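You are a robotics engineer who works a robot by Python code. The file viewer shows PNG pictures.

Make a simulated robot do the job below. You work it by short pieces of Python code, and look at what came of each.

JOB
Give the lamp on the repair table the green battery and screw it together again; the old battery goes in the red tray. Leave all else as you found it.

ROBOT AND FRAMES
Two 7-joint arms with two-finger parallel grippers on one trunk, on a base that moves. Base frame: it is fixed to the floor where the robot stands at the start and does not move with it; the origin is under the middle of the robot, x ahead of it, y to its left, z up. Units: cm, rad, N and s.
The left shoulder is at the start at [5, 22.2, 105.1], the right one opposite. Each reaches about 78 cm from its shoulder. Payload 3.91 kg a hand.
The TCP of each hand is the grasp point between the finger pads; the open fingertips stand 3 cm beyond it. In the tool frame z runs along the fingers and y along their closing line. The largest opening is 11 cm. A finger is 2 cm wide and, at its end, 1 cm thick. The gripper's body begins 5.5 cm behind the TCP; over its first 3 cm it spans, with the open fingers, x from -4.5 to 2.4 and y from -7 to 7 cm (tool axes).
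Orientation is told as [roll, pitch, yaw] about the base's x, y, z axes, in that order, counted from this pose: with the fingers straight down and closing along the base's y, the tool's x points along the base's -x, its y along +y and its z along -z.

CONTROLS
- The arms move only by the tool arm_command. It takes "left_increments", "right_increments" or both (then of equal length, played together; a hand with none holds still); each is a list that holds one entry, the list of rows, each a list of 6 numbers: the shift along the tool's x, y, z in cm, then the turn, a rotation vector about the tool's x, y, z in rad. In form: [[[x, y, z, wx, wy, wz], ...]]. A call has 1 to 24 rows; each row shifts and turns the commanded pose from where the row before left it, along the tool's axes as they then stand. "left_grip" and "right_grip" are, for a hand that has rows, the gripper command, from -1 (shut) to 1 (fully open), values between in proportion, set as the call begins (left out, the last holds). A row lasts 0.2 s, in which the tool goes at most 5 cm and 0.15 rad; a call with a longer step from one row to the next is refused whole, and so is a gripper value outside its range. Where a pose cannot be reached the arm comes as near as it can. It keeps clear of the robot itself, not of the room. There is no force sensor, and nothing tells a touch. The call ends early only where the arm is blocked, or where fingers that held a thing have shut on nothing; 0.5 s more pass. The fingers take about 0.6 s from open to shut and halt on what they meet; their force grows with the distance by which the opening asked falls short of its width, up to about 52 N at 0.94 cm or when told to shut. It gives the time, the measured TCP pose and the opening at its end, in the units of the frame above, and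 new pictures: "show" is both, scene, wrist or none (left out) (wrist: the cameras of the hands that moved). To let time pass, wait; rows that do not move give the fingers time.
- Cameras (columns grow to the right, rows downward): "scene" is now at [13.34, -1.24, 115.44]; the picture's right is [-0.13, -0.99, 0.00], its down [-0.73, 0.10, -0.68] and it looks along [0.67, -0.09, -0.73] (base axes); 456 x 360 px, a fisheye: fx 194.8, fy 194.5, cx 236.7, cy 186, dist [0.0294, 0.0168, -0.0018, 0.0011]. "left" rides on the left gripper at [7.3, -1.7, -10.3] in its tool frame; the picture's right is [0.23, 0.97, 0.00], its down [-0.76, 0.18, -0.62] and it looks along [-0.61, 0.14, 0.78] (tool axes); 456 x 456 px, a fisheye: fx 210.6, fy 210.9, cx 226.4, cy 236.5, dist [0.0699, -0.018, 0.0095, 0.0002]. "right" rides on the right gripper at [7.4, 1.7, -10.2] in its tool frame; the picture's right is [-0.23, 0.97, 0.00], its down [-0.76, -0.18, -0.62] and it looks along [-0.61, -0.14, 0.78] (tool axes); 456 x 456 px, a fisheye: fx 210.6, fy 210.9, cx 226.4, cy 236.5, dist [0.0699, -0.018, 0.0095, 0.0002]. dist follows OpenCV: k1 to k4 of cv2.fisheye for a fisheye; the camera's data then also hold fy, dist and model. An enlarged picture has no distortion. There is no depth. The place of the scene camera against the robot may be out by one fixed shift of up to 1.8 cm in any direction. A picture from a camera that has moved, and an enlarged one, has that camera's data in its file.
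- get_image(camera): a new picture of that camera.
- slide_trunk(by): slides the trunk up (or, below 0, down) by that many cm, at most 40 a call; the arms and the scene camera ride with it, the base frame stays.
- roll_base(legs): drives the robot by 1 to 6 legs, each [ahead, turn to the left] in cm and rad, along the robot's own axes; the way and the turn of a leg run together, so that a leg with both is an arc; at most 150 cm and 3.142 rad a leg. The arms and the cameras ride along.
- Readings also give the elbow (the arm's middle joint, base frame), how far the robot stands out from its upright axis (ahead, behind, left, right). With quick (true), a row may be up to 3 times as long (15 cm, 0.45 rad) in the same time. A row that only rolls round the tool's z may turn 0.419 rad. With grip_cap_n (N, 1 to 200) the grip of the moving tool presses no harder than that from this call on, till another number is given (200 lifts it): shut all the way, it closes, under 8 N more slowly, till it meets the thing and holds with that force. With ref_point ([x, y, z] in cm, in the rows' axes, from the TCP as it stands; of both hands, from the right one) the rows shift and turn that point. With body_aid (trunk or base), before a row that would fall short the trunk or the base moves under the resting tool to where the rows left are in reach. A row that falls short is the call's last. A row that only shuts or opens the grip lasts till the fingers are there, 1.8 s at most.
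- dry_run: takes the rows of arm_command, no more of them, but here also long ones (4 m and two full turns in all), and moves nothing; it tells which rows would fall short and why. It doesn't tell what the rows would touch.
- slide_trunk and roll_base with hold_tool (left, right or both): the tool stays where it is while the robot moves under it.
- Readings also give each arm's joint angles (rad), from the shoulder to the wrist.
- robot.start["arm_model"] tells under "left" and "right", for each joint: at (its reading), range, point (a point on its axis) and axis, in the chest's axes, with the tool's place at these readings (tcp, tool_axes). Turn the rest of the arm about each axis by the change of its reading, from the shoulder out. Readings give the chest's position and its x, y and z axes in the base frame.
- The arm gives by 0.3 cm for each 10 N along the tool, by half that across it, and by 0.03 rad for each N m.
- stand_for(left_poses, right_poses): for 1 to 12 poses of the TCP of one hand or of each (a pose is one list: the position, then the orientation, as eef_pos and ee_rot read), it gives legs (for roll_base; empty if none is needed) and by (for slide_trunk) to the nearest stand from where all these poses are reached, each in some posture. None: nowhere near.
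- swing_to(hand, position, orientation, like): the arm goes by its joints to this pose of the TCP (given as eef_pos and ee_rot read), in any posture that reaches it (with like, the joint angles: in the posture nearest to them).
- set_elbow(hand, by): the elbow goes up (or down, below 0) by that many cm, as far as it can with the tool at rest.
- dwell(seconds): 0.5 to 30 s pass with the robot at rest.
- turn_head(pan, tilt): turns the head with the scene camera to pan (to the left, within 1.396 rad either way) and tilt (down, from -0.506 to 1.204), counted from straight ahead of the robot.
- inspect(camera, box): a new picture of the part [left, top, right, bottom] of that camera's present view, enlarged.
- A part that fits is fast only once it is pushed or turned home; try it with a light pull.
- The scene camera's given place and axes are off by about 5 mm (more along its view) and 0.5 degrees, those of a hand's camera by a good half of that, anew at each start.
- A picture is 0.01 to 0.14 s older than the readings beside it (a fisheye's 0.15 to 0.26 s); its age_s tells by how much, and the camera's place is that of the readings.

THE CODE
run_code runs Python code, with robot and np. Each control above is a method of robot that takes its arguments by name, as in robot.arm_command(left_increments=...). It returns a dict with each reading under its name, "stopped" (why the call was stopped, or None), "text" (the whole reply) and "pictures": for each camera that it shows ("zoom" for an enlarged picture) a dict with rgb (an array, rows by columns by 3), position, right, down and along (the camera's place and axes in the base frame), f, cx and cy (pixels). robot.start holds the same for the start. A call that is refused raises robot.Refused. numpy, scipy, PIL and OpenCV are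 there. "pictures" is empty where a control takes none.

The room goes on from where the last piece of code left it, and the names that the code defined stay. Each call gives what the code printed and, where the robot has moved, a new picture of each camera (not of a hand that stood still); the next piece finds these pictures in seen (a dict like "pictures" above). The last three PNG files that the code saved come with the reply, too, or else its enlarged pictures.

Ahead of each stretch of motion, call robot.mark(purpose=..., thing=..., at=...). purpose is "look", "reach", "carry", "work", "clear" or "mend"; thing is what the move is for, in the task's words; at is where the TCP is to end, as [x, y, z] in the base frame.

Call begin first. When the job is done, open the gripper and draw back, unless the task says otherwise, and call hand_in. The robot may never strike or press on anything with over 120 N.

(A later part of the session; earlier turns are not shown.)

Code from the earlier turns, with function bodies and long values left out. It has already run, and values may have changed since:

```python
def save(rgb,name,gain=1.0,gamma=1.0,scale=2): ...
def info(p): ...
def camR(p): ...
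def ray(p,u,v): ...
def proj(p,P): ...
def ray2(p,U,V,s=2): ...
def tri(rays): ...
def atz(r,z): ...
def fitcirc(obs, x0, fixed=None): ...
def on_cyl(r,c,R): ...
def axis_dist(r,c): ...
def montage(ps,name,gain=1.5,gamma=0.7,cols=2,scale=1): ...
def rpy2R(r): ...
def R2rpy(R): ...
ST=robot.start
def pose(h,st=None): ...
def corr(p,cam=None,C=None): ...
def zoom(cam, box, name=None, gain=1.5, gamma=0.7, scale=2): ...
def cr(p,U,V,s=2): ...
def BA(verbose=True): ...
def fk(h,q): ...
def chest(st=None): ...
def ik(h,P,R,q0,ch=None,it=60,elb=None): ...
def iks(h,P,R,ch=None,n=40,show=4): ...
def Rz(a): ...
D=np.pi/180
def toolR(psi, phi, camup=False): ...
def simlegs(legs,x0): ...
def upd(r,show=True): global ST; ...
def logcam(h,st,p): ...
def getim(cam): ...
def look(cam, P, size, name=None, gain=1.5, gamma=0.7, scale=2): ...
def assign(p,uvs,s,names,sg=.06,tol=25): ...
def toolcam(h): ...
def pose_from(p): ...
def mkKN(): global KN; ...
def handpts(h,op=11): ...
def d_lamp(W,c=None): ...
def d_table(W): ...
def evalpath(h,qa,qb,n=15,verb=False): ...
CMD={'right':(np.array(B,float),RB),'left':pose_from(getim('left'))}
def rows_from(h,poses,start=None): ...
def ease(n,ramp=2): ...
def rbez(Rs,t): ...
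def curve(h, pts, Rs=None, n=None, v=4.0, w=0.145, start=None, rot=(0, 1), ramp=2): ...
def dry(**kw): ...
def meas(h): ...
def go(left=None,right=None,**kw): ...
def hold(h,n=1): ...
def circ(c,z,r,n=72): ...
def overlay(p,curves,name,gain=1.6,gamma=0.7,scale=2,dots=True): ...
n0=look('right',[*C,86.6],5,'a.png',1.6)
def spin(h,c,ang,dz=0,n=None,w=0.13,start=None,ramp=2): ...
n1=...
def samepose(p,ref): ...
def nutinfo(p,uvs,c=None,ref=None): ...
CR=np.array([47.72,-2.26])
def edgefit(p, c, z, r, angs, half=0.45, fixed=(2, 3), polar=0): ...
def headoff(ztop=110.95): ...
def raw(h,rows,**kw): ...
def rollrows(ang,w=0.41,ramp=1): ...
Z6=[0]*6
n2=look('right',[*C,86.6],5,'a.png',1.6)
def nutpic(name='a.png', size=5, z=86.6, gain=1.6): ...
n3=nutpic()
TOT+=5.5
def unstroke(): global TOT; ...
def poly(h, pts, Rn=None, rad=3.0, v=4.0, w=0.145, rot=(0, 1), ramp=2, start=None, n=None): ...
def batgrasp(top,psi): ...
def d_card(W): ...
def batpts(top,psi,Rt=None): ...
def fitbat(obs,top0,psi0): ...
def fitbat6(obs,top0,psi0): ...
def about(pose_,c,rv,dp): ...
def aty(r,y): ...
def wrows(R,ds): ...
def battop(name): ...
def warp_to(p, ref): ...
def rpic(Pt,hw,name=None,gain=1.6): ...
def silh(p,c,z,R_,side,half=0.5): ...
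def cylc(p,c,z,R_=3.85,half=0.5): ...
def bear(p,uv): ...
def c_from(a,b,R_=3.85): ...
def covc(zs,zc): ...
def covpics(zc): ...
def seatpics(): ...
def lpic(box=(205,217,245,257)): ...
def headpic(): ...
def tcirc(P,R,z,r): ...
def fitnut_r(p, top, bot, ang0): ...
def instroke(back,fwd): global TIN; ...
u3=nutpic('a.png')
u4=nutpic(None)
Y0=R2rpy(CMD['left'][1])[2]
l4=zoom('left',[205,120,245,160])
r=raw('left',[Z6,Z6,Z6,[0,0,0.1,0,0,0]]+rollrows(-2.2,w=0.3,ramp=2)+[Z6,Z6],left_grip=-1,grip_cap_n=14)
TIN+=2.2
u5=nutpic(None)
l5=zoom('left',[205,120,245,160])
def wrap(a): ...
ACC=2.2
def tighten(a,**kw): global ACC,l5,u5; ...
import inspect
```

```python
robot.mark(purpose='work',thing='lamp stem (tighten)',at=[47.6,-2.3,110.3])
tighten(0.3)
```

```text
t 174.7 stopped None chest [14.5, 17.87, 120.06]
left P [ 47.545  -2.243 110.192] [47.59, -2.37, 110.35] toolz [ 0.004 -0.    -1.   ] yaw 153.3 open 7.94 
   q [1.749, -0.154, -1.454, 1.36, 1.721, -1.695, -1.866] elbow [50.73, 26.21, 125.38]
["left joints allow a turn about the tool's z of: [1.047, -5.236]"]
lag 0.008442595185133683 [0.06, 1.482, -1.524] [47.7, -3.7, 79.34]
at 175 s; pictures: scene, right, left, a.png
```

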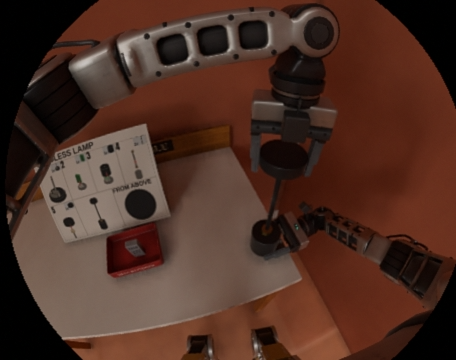

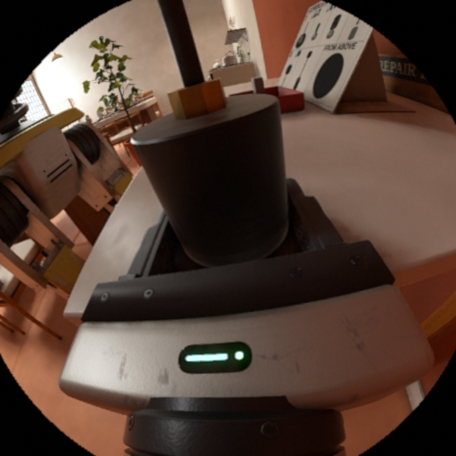

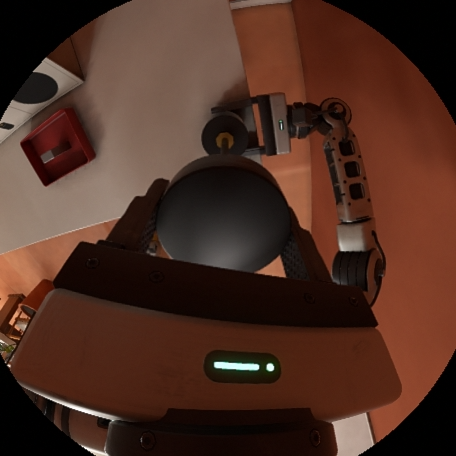

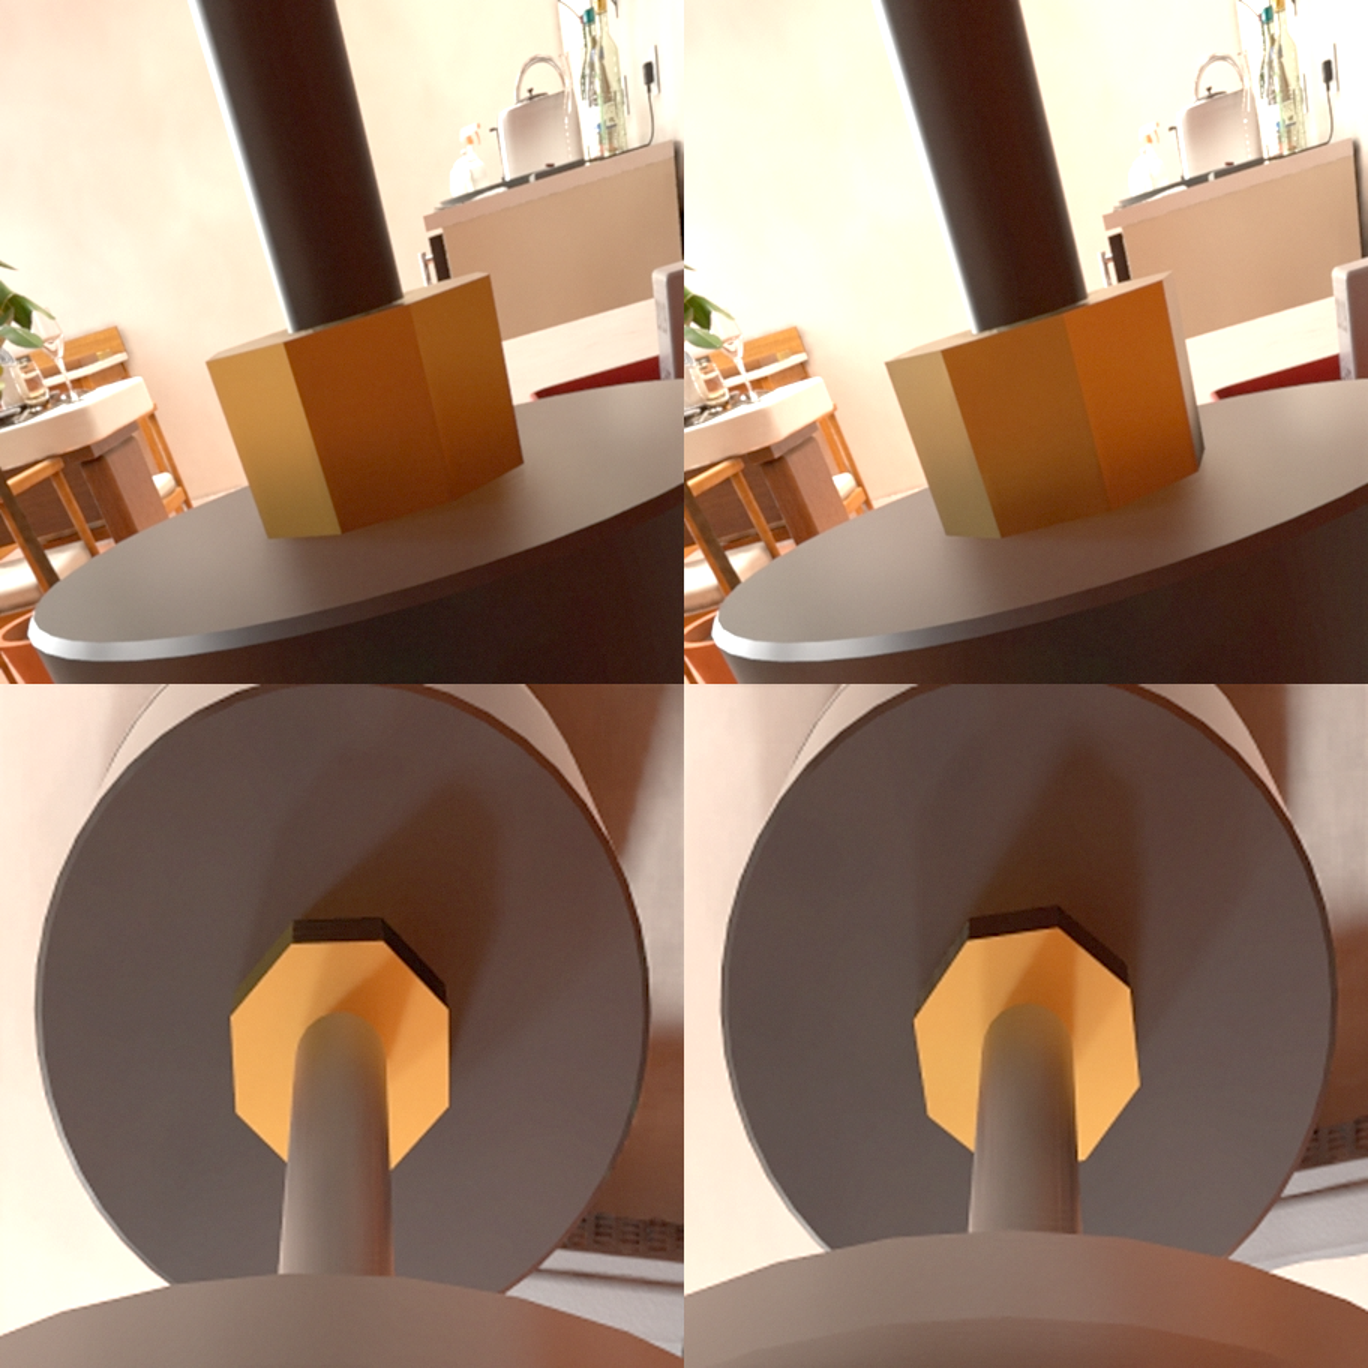

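```python
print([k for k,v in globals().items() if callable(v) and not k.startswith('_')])
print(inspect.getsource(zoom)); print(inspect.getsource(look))
zoom('scene',[45,120,175,250],'a.png',1.6)
u=nutpic('b.png')
print(CR)
```

```text
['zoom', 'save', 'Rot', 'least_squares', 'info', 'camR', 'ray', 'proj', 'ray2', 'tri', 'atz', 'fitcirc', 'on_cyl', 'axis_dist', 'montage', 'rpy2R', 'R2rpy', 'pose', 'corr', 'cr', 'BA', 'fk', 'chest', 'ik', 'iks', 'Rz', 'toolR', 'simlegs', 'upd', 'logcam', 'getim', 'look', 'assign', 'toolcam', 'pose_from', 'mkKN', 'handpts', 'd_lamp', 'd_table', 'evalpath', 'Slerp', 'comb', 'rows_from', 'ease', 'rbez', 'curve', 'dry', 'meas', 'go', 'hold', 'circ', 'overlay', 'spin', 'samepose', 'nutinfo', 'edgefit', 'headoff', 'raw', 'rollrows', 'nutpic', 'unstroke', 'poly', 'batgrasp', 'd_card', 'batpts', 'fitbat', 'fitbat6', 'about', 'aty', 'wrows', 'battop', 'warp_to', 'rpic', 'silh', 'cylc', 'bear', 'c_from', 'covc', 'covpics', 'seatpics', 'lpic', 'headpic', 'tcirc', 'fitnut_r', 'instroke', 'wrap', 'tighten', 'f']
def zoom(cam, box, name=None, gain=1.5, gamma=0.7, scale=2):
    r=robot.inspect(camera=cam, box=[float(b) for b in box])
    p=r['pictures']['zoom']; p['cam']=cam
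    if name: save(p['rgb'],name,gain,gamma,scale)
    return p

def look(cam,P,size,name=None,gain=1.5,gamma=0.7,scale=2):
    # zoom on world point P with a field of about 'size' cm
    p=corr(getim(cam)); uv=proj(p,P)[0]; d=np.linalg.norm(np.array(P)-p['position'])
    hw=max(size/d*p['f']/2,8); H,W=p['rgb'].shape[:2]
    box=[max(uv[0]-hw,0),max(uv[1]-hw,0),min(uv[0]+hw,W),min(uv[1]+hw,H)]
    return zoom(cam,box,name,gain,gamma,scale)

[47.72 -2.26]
at 175 s; pictures: a.png, b.png
```

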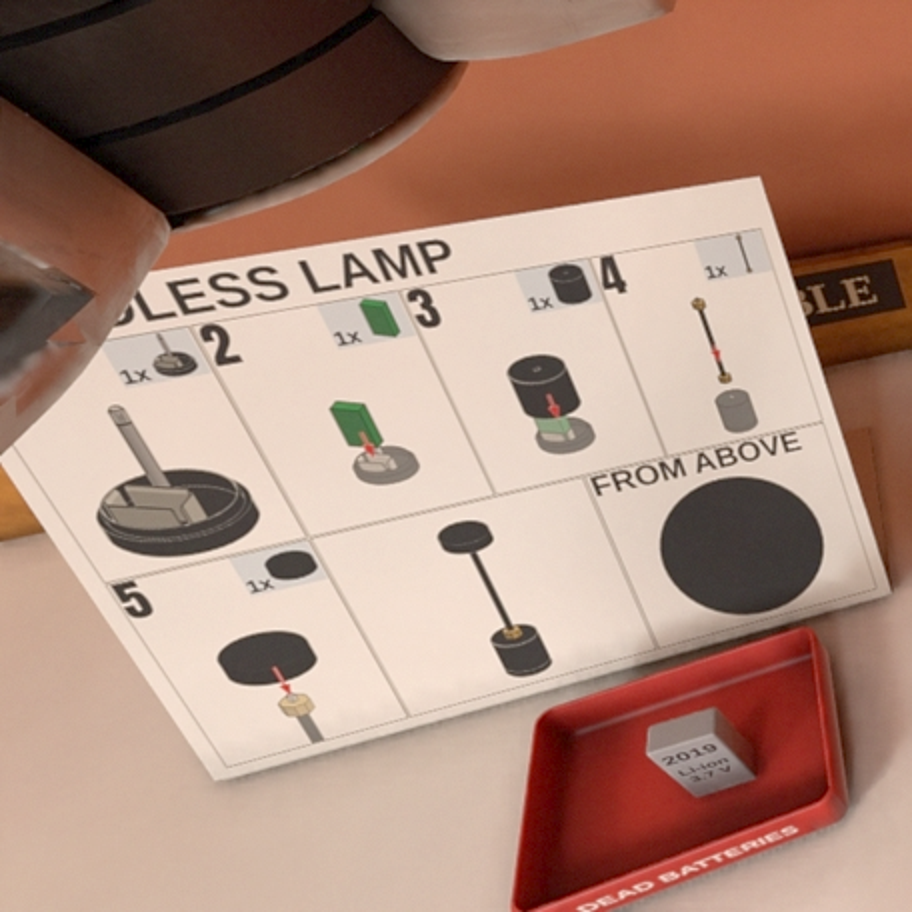

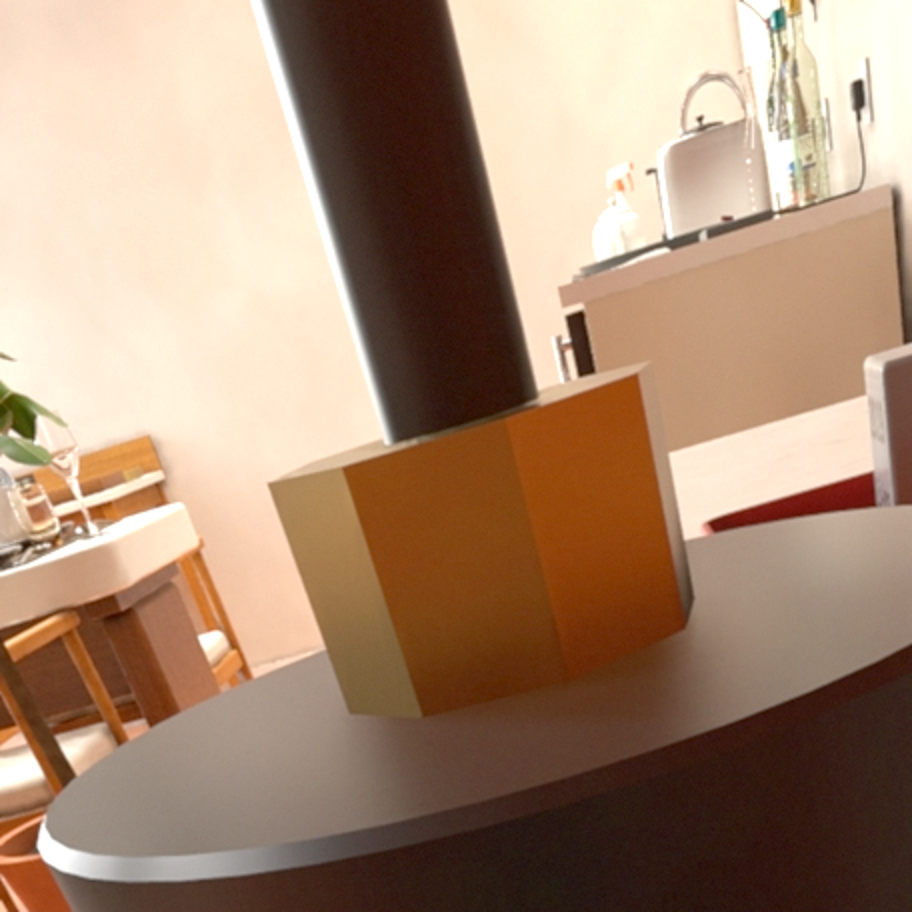

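```python
hA=zoom('left',[150,135,300,285])
tighten(0.2,grip_cap_n=20)
hB=zoom('left',[150,135,300,285])
montage([hA,hB],'b.png',2.0,.6,2,1.5)
```

```text
t 175.6 stopped None chest [14.51, 17.86, 120.07]
left P [ 47.628  -2.241 110.206] [47.63, -2.35, 110.35] toolz [ 0.006 -0.002 -1.   ] yaw 141.9 open 7.89 
   q [1.737, -0.154, -1.442, 1.361, 1.707, -1.705, -2.061] elbow [50.65, 26.3, 124.95]
["left joints allow a turn about the tool's z of: [0.873, -5.411]"]
lag 0.01010192771746965 [0.063, 1.484, -1.524] [47.71, -3.7, 79.34]
at 176 s; pictures: scene, left, a.png, b.png
```

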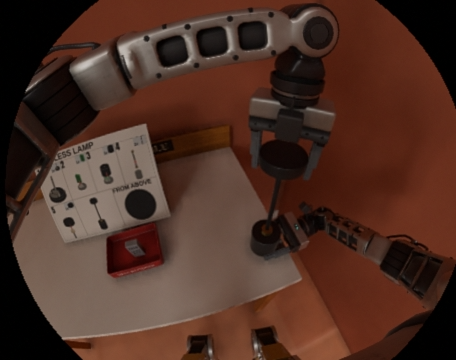

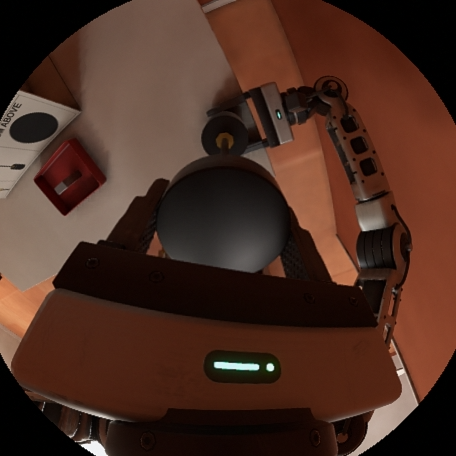

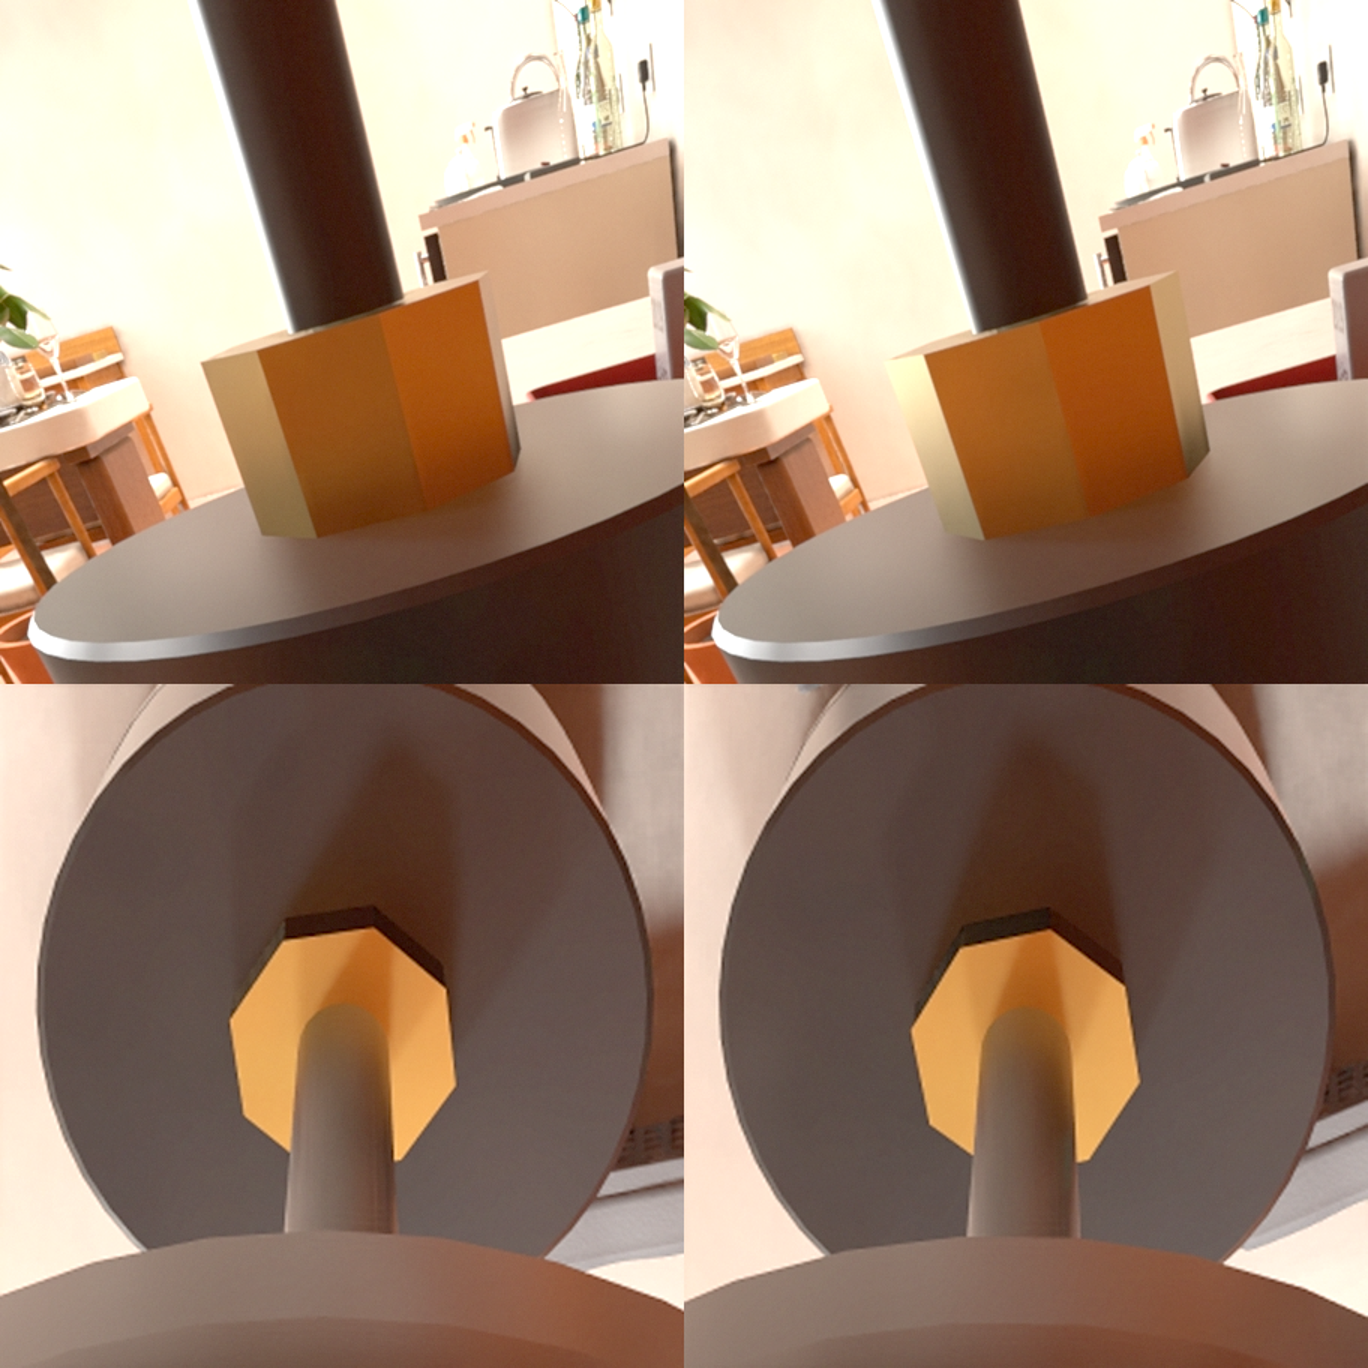

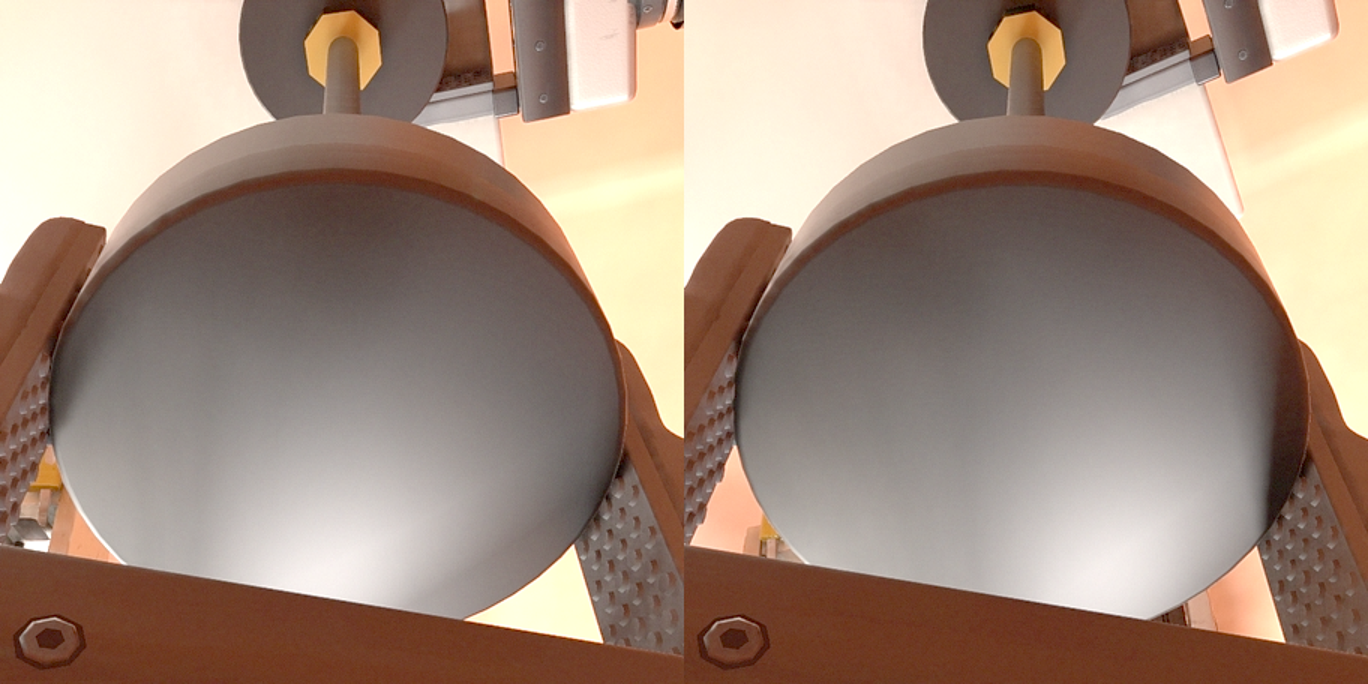

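```python
from PIL import Image
import cv2
from scipy.ndimage import map_coordinates, gaussian_filter, gaussian_filter1d
M=np.array(Image.open('a.png').convert('RGB')).astype(float); print(M.shape)
Mprev=M.copy()
H=M.shape[0]//2
R0,R1,L0,L1=M[:H,:H],M[:H,H:],M[H:,:H],M[H:,H:]
def outline(I,c,rx,ry,angs,w=25):
    g=gaussian_filter(I.mean(2),1.0); pts=[]
    for a in angs:
        d=np.array([rx*np.cos(a),ry*np.sin(a)]); r=np.linalg.norm(d); u=d/r
        s=np.arange(r-w,r+w,0.25)
        v=map_coordinates(g,[c[1]+s*u[1],c[0]+s*u[0]],order=3,mode='nearest')
        dv=np.gradient(v); i=np.argmax(dv); sl=slice(max(i-8,0),i+9)
        ww=np.clip(dv[sl]-0.3*dv[i],0,None); ss=(s[sl]*ww).sum()/ww.sum()
        pts.append(np.array(c)+ss*u)
    return np.array(pts)
for nm,I in (('before',L0),('after',L1)):
    for side,angs in (('left',np.arange(135,232,0.25)*D),('right',np.arange(-48,12,0.25)*D)):
        p=outline(I,(344,1000),307,325,angs)
        r=np.linalg.norm((p-[344,1000])/[307,325],axis=1)*315
        res=r-np.polyval(np.polyfit(angs-angs.mean(),r,4),angs-angs.mean())
        out=[]
        for N in (16,20,24,28,32,36,40,48):
            z=(res*np.exp(-1j*N*angs)).mean()*2
            out.append((N,round(abs(z),2),round(-np.angle(z)/N/D,2)))
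        print(nm,side,sorted(out,key=lambda x:-x[1])[:3])
```

```text
(1368, 1368, 3)
before left [(16, np.float64(5.55), np.float64(1.09)), (20, np.float64(3.77), np.float64(-7.77)), (40, np.float64(2.72), np.float64(0.45))]
before right [(16, np.float64(10.88), np.float64(6.82)), (20, np.float64(6.49), np.float64(-1.08)), (32, np.float64(3.44), np.float64(3.92))]
after left [(20, np.float64(7.99), np.float64(0.13)), (24, np.float64(3.81), np.float64(-7.45)), (16, np.float64(2.55), np.float64(-10.42))]
after right [(16, np.float64(6.67), np.float64(10.65)), (20, np.float64(4.45), np.float64(5.34)), (24, np.float64(2.91), np.float64(0.78))]
at 176 s; pictures: none, as the robot has not moved
```

```python
c=(344,1000-684)
for nm,I in (('before',L0),('after',L1)):
    for side,angs in (('left',np.arange(135,232,0.25)*D),('right',np.arange(-45,8,0.25)*D)):
        p=outline(I,c,307,325,angs,w=14)
        r=np.linalg.norm((p-c)/[307,325],axis=1)*315
        res=r-np.polyval(np.polyfit(angs-angs.mean(),r,4),angs-angs.mean())
        out=[]
        for N in range(12,66,4):
            z=(res*np.exp(-1j*N*angs)).mean()*2
            out.append((N,round(float(abs(z)),2),round(float(-np.angle(z)/N/D),2)))
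        print(nm,side,round(res.std(),2),sorted(out,key=lambda x:-x[1])[:3])
q=zoom('right',[120,85,300,275],'b.png',2.5,.6)
```

```text
before left 0.78 [(48, 0.36, -1.2), (12, 0.3, -5.04), (16, 0.28, 10.21)]
before right 0.31 [(44, 0.3, -0.27), (48, 0.19, -1.47), (36, 0.13, -0.34)]
after left 0.24 [(48, 0.2, 1.69), (44, 0.11, 0.47), (52, 0.09, -1.03)]
after right 2.28 [(44, 0.53, 3.75), (48, 0.47, 2.9), (64, 0.4, -1.81)]
at 176 s; pictures: b.png
```

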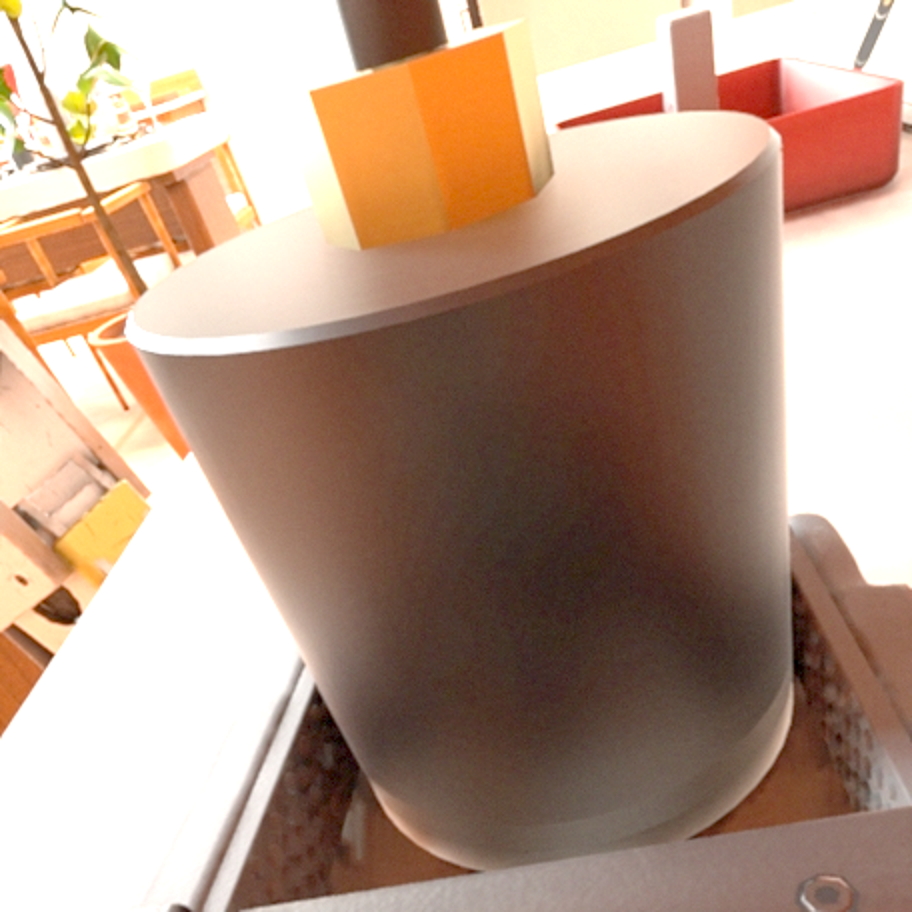

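```python
def headedge(I):
    g=gaussian_filter(I,(1.0,1.5,0)); xs=np.arange(5,680); ys=[]
    for x in xs:
        y0=(1234-684)+ (x-345)**2*62/340**2
        s=np.arange(y0-14,y0+16,0.25)
        v=np.stack([map_coordinates(g[:,:,k],[s,np.full_like(s,x)],order=1) for k in range(3)],1)
        dv=np.linalg.norm(np.gradient(v,axis=0),axis=1); i=np.argmax(dv); sl=slice(max(i-8,0),i+9)
        ww=np.clip(dv[sl]-0.3*dv[i],0,None); ys.append((s[sl]*ww).sum()/ww.sum())
    return xs,np.array(ys)
img=np.full((500,1368,3),255,np.uint8)
for I,col in ((L0,(255,0,0)),(L1,(0,0,255))):
    xs,ys=headedge(I); res=ys-np.polyval(np.polyfit(xs,ys,2),xs)
    for x,r in zip(xs,res): cv2.circle(img,(int(2*x),int(250+r*60)),2,col,-1)
Image.fromarray(img).save('c.png')
# right camera: cover bevel before / after
A=np.concatenate([R0[560:684,20:360],R1[560:684,20:360]],0)
Image.fromarray(A.astype(np.uint8)).resize((1360,992),Image.BICUBIC).save('b.png')
```

```text
at 176 s; pictures: c.png, b.png
```

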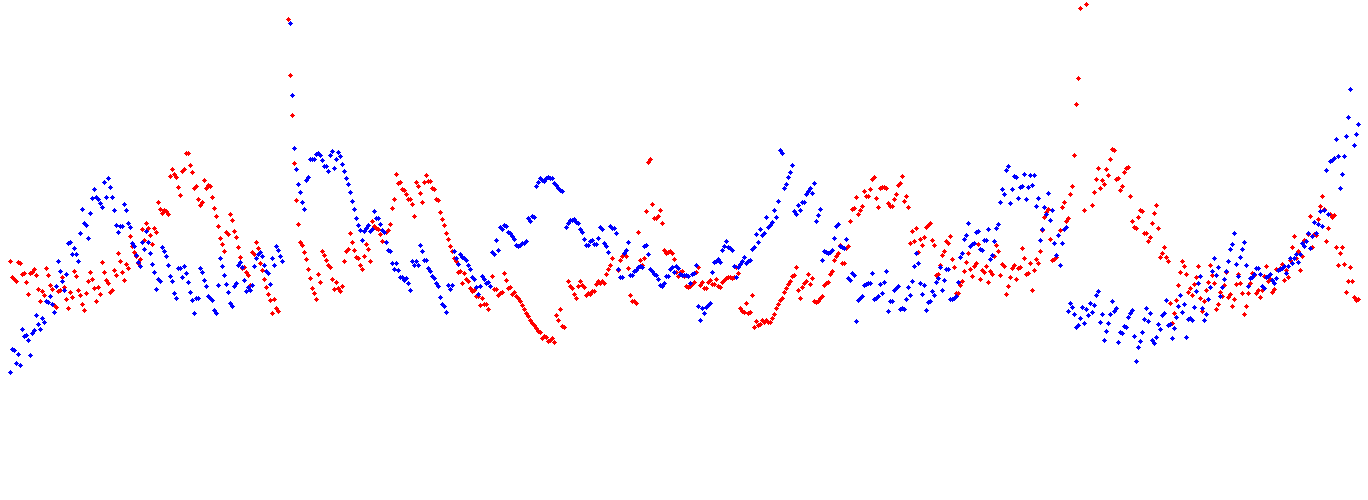

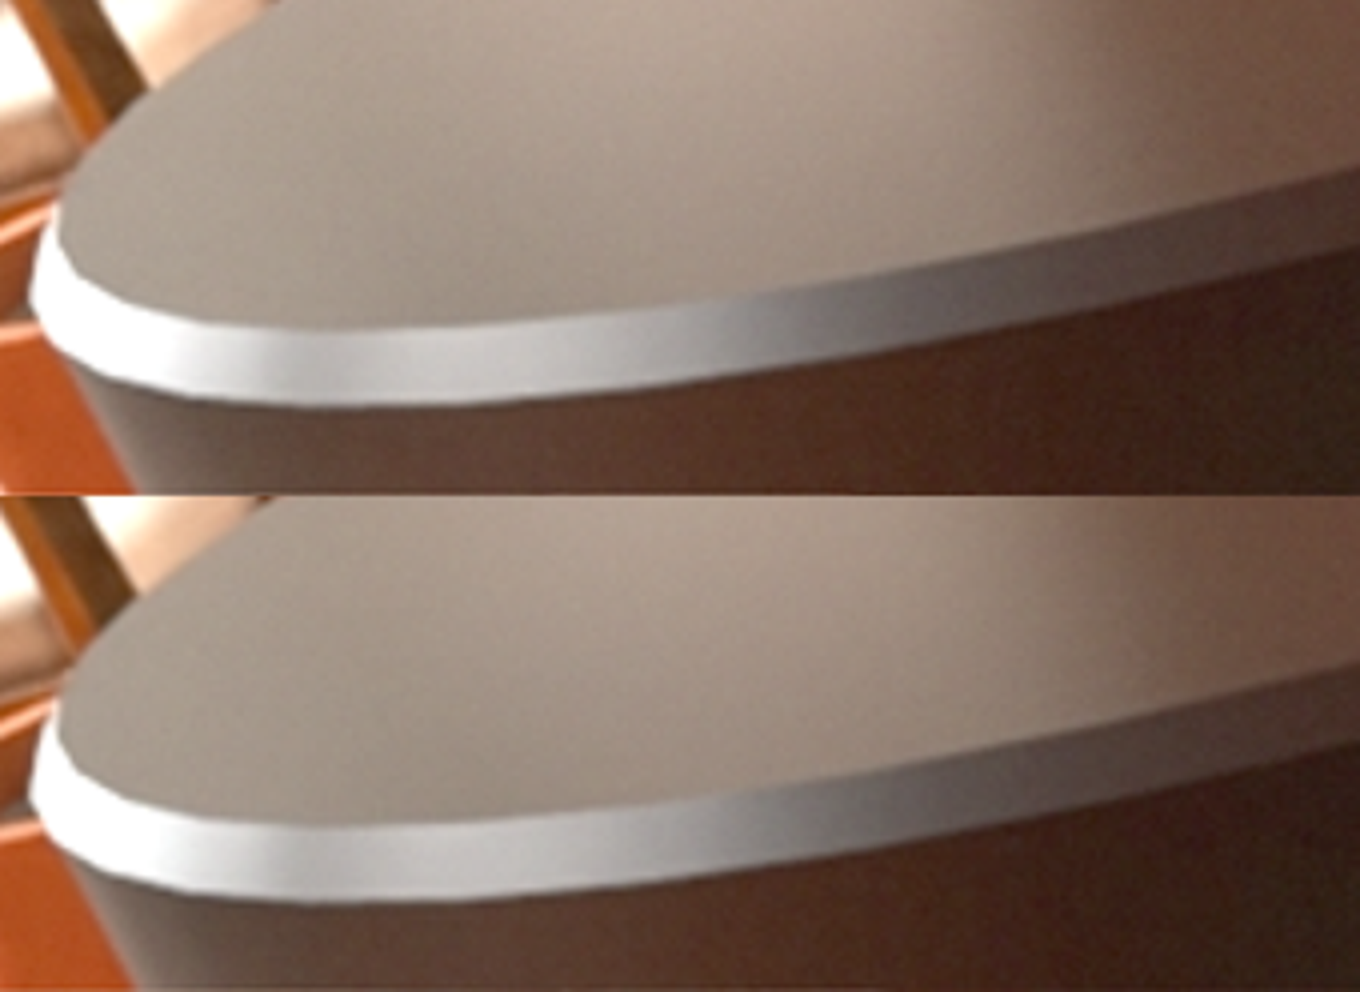

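```python
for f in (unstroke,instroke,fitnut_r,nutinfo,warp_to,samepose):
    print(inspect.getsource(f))
print({k:(v if k!='rgb' else v.shape) for k,v in n0.items()})
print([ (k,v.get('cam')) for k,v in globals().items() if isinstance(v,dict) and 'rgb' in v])
montage([n0,u5],'b.png',1.6,.7,2,1.5)
```

```text
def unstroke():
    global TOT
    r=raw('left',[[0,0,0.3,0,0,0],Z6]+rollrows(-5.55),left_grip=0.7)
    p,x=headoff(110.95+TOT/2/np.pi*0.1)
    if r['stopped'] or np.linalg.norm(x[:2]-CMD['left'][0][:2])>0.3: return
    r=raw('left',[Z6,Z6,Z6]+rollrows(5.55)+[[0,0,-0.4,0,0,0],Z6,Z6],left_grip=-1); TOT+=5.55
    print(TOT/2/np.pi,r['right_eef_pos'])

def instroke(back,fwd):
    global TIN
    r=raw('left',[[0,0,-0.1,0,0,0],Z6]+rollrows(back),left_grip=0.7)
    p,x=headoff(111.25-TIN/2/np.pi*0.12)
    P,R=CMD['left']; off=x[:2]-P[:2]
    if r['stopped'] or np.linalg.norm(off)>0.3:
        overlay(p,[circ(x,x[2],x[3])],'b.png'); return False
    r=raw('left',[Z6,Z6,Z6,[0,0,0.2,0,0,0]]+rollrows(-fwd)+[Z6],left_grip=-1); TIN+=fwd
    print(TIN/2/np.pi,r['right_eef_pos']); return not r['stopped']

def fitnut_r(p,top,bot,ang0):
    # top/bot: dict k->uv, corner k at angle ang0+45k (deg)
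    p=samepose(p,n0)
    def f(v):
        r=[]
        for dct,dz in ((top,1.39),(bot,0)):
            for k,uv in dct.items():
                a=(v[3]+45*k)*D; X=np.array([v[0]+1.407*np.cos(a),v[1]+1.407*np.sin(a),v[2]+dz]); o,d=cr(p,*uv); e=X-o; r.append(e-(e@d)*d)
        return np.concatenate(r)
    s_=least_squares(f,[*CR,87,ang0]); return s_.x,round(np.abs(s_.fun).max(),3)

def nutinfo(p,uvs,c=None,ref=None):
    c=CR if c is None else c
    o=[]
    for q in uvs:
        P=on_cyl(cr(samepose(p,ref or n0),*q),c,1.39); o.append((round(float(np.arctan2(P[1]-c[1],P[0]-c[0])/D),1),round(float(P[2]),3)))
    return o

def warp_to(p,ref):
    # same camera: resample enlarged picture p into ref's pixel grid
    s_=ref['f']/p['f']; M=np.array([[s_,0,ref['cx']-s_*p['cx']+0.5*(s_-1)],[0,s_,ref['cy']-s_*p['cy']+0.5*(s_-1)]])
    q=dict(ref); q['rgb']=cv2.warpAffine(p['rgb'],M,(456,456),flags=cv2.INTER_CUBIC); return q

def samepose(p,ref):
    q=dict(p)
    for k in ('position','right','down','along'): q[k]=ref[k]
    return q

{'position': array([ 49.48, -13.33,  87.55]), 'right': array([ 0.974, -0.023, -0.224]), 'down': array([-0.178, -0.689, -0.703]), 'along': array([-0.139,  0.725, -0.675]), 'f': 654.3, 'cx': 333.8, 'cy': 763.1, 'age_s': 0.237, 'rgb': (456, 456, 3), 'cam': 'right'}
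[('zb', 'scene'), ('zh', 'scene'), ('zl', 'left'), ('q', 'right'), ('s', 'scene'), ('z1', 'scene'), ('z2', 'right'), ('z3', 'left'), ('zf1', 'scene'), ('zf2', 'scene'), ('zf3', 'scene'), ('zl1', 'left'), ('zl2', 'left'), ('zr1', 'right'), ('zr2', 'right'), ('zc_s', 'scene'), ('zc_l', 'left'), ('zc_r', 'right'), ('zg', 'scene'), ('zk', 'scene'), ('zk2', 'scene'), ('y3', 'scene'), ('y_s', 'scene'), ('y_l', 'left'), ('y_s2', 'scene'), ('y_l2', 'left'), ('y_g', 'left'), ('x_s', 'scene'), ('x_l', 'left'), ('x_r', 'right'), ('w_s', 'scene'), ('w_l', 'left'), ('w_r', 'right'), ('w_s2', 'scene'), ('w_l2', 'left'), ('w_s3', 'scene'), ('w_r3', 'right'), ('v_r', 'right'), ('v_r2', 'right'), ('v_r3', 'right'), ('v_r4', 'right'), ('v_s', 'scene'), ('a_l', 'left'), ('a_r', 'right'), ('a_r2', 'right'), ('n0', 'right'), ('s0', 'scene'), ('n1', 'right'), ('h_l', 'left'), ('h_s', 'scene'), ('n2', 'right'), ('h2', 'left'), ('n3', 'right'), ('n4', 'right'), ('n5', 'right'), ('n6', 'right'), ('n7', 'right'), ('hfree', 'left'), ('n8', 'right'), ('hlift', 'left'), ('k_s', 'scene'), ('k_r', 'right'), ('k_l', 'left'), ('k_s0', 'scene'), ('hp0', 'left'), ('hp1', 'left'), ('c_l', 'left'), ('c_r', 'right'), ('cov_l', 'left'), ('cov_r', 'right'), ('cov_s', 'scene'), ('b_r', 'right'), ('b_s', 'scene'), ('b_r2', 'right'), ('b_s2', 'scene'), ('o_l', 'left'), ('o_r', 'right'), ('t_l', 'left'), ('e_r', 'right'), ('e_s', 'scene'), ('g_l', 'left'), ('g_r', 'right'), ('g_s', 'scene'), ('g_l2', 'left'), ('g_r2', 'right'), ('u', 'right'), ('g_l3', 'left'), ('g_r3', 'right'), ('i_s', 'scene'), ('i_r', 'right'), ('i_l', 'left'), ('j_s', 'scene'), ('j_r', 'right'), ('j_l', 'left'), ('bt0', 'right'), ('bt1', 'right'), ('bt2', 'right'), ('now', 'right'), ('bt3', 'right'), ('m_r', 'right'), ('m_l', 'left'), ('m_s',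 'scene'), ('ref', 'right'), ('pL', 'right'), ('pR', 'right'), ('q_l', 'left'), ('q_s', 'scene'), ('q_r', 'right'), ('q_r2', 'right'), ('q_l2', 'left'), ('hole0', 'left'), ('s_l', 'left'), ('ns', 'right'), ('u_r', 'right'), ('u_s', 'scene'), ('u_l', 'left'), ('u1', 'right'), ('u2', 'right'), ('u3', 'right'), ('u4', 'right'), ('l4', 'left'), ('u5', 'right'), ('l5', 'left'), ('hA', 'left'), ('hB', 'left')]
at 176 s; pictures: b.png
```

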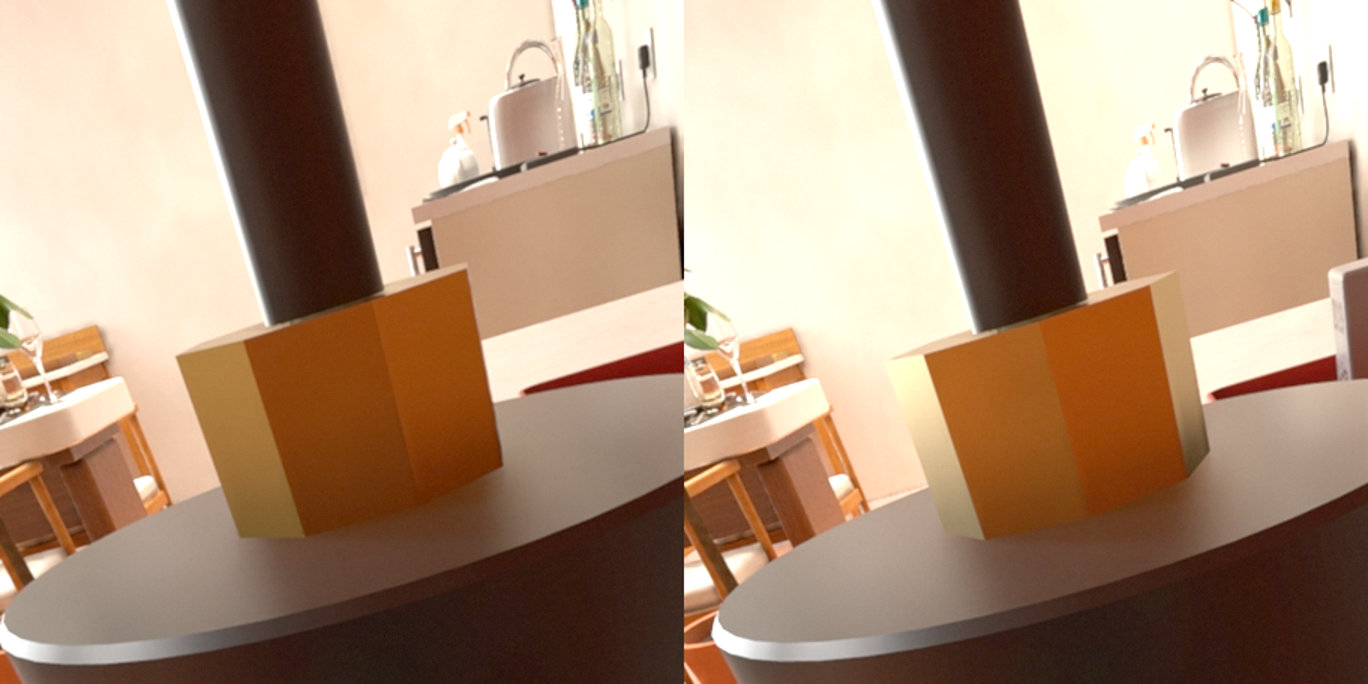

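```python
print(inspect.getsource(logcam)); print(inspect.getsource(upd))
print(TOT/2/np.pi, TIN/2/np.pi, ACC)
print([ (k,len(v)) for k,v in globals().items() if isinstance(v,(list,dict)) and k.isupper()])
montage([n0,n1,n2,n3],'b.png',1.6,.7,2,1.5)
```

```text
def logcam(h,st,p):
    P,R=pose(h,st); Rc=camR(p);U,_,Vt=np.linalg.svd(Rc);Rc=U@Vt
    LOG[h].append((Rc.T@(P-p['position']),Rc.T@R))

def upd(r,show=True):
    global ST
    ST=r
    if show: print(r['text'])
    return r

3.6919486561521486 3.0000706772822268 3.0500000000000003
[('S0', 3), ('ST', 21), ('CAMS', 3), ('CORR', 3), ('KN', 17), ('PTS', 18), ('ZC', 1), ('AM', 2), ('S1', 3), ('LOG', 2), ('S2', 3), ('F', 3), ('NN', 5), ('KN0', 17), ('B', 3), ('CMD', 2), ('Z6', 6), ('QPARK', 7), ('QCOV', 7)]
at 176 s; pictures: b.png
```

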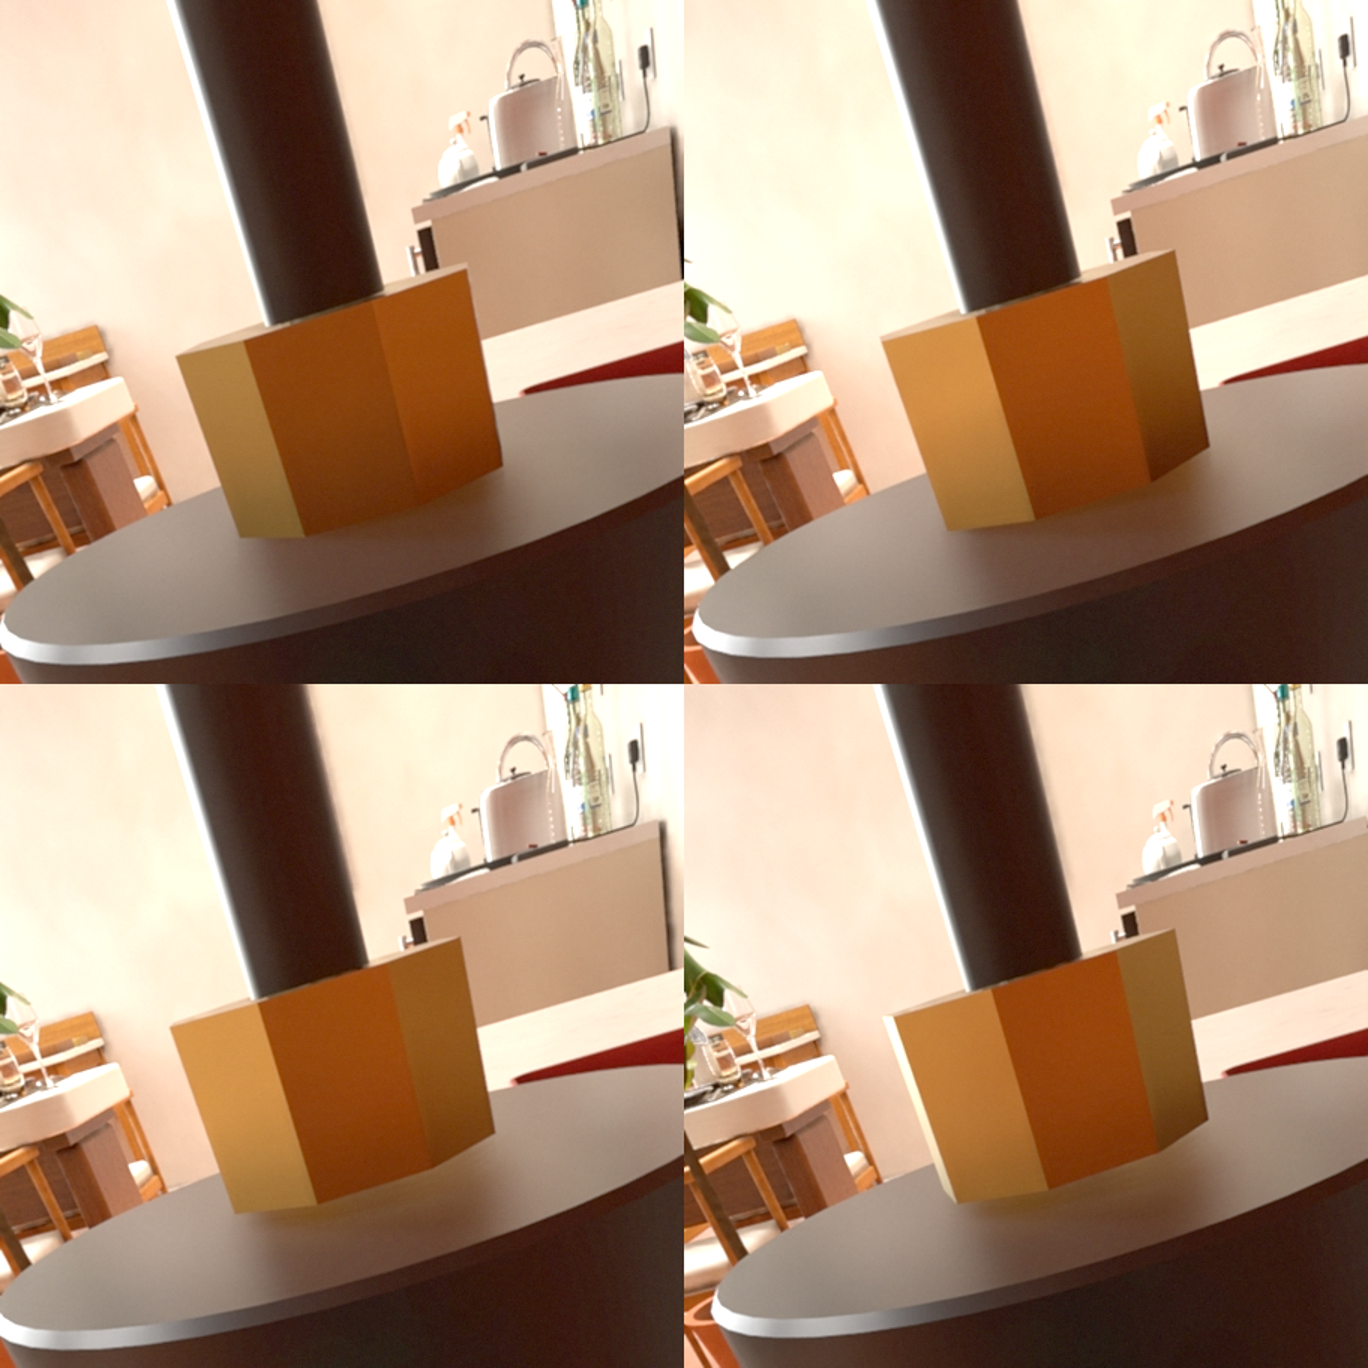

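```python
eA=zoom('right',[185,225,245,275])
tighten(0.25,grip_cap_n=30)
eB=zoom('right',[185,225,245,275])
montage([eA,eB],'b.png',2.5,.6,2,1.5)
```

```text
Traceback (most recent call last):
  File "code36", line 4, in raw
    im=getim(h); logcam(h,r,im); P,R=pose_from(im); CMD[h]=(P,R)
                 ~~~~~~^^^^^^^^
  File "code18", line 14, in logcam
    P,R=pose(h,st); Rc=camR(p);U,_,Vt=np.linalg.svd(Rc);Rc=U@Vt
        ~~~~^^^^^^
  File "code10", line 11, in pose
    return np.array(st[h+'_eef_pos'],float),rpy2R(st[h+'_ee_rot'])
                                            ~~~~~^^^^^^^^^^^^^^^^^
  File "code10", line 6, in rpy2R
    def rpy2R(r): return Rot.from_euler('xyz',r).as_matrix()@R0
                         ~~~~~~~~~~~~~~~~~~~~~~~~~~~~~~~~~~~^~~
ValueError: matmul: Input operand 1 has a mismatch in its core dimension 0, with gufunc signature (n?,k),(k,m?)->(n?,m?) (size 684 is different from 3)
at 177 s; pictures: scene, left, 644_zoom.png
```

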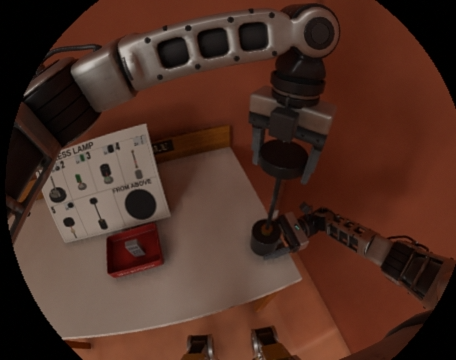

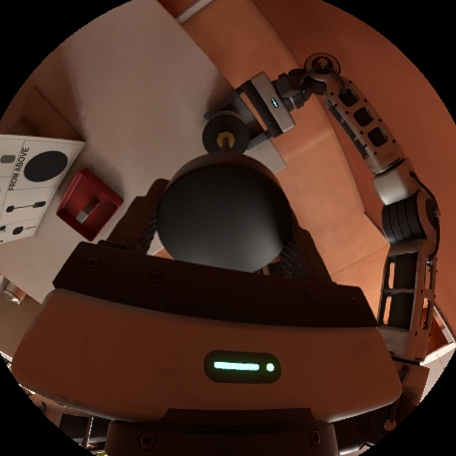

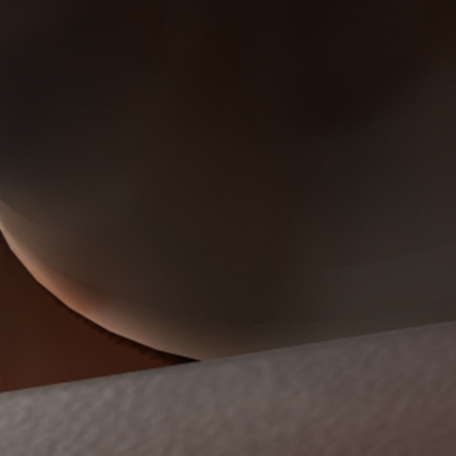

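```python
R0=np.diag([-1.,1.,-1.])
import dis
bad={'H','M','c','p','r','q','A','R1','L0','L1','I','N','res','out','z','img','xs','ys','x','angs','side','nm','col','u','f'}
for k,v in list(globals().items()):
    if inspect.isfunction(v) and v.__globals__ is globals():
        def gl(co):
            s_={i.argval for i in dis.get_instructions(co) if i.opname=='LOAD_GLOBAL'}
            for cc in co.co_consts:
                if inspect.iscode(cc): s_|=gl(cc)
            return s_
        hit=gl(v.__code__)&bad
        if hit: print(k,hit)
ACC+=0.25
CMD['left']=pose_from(getim('left'))
up,lp=u5,l5
u5=nutpic(None); l5=zoom('left',[205,120,245,160])
print('lag',wrap(R2rpy(CMD['left'][1])[2]-Y0+ACC),ST['right_ee_rot'],ST['right_eef_pos'])
print(ST['text'])
montage([up,u5,lp,l5],'a.png',1.6,.7,2,1.5)
eB=zoom('right',[185,225,245,275])
montage([eA,eB],'b.png',2.5,.6,2,1.5)
```

```text
assign {'out'}
lag 0.03441521933164182 [0.069, 1.484, -1.535] [47.96, -3.8, 79.43]
clock: 176.6
left_eef_pos: [47.62, -2.35, 110.35]
left_ee_rot: [-0.01, 0.0, 2.254]
left_opening: 7.86
left_joint angles: [1.728, -0.161, -1.429, 1.358, 1.691, -1.721, -2.285]
left_elbow: [50.47, 25.95, 125.01]
right_eef_pos: [47.96, -3.8, 79.43]
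right_ee_rot: [0.069, 1.484, -1.535]
right_opening: 7.67
right_joint angles: [0.436, 0.579, -0.874, 0.96, -0.749, 1.463, -2.124]
right_elbow: [23.22, -22.16, 97.54]
left joints allow a turn about the tool's z of: [0.698, -5.585]
trunk travel left (down, up): [-44.2, 4.0]
robot x, y, heading: [14.72, 17.52, -0.209]
stands out: [46.0, 29.3, 29.3, 44.3]
chest position: [14.52, 17.88, 120.07]
chest axes: [[0.9781, -0.2082, 0.0], [0.2082, 0.9781, -0.0002], [0.0, 0.0002, 1.0]]
head pan, tilt: [-0.131, 0.824]
at 177 s; pictures: a.png, b.png
```

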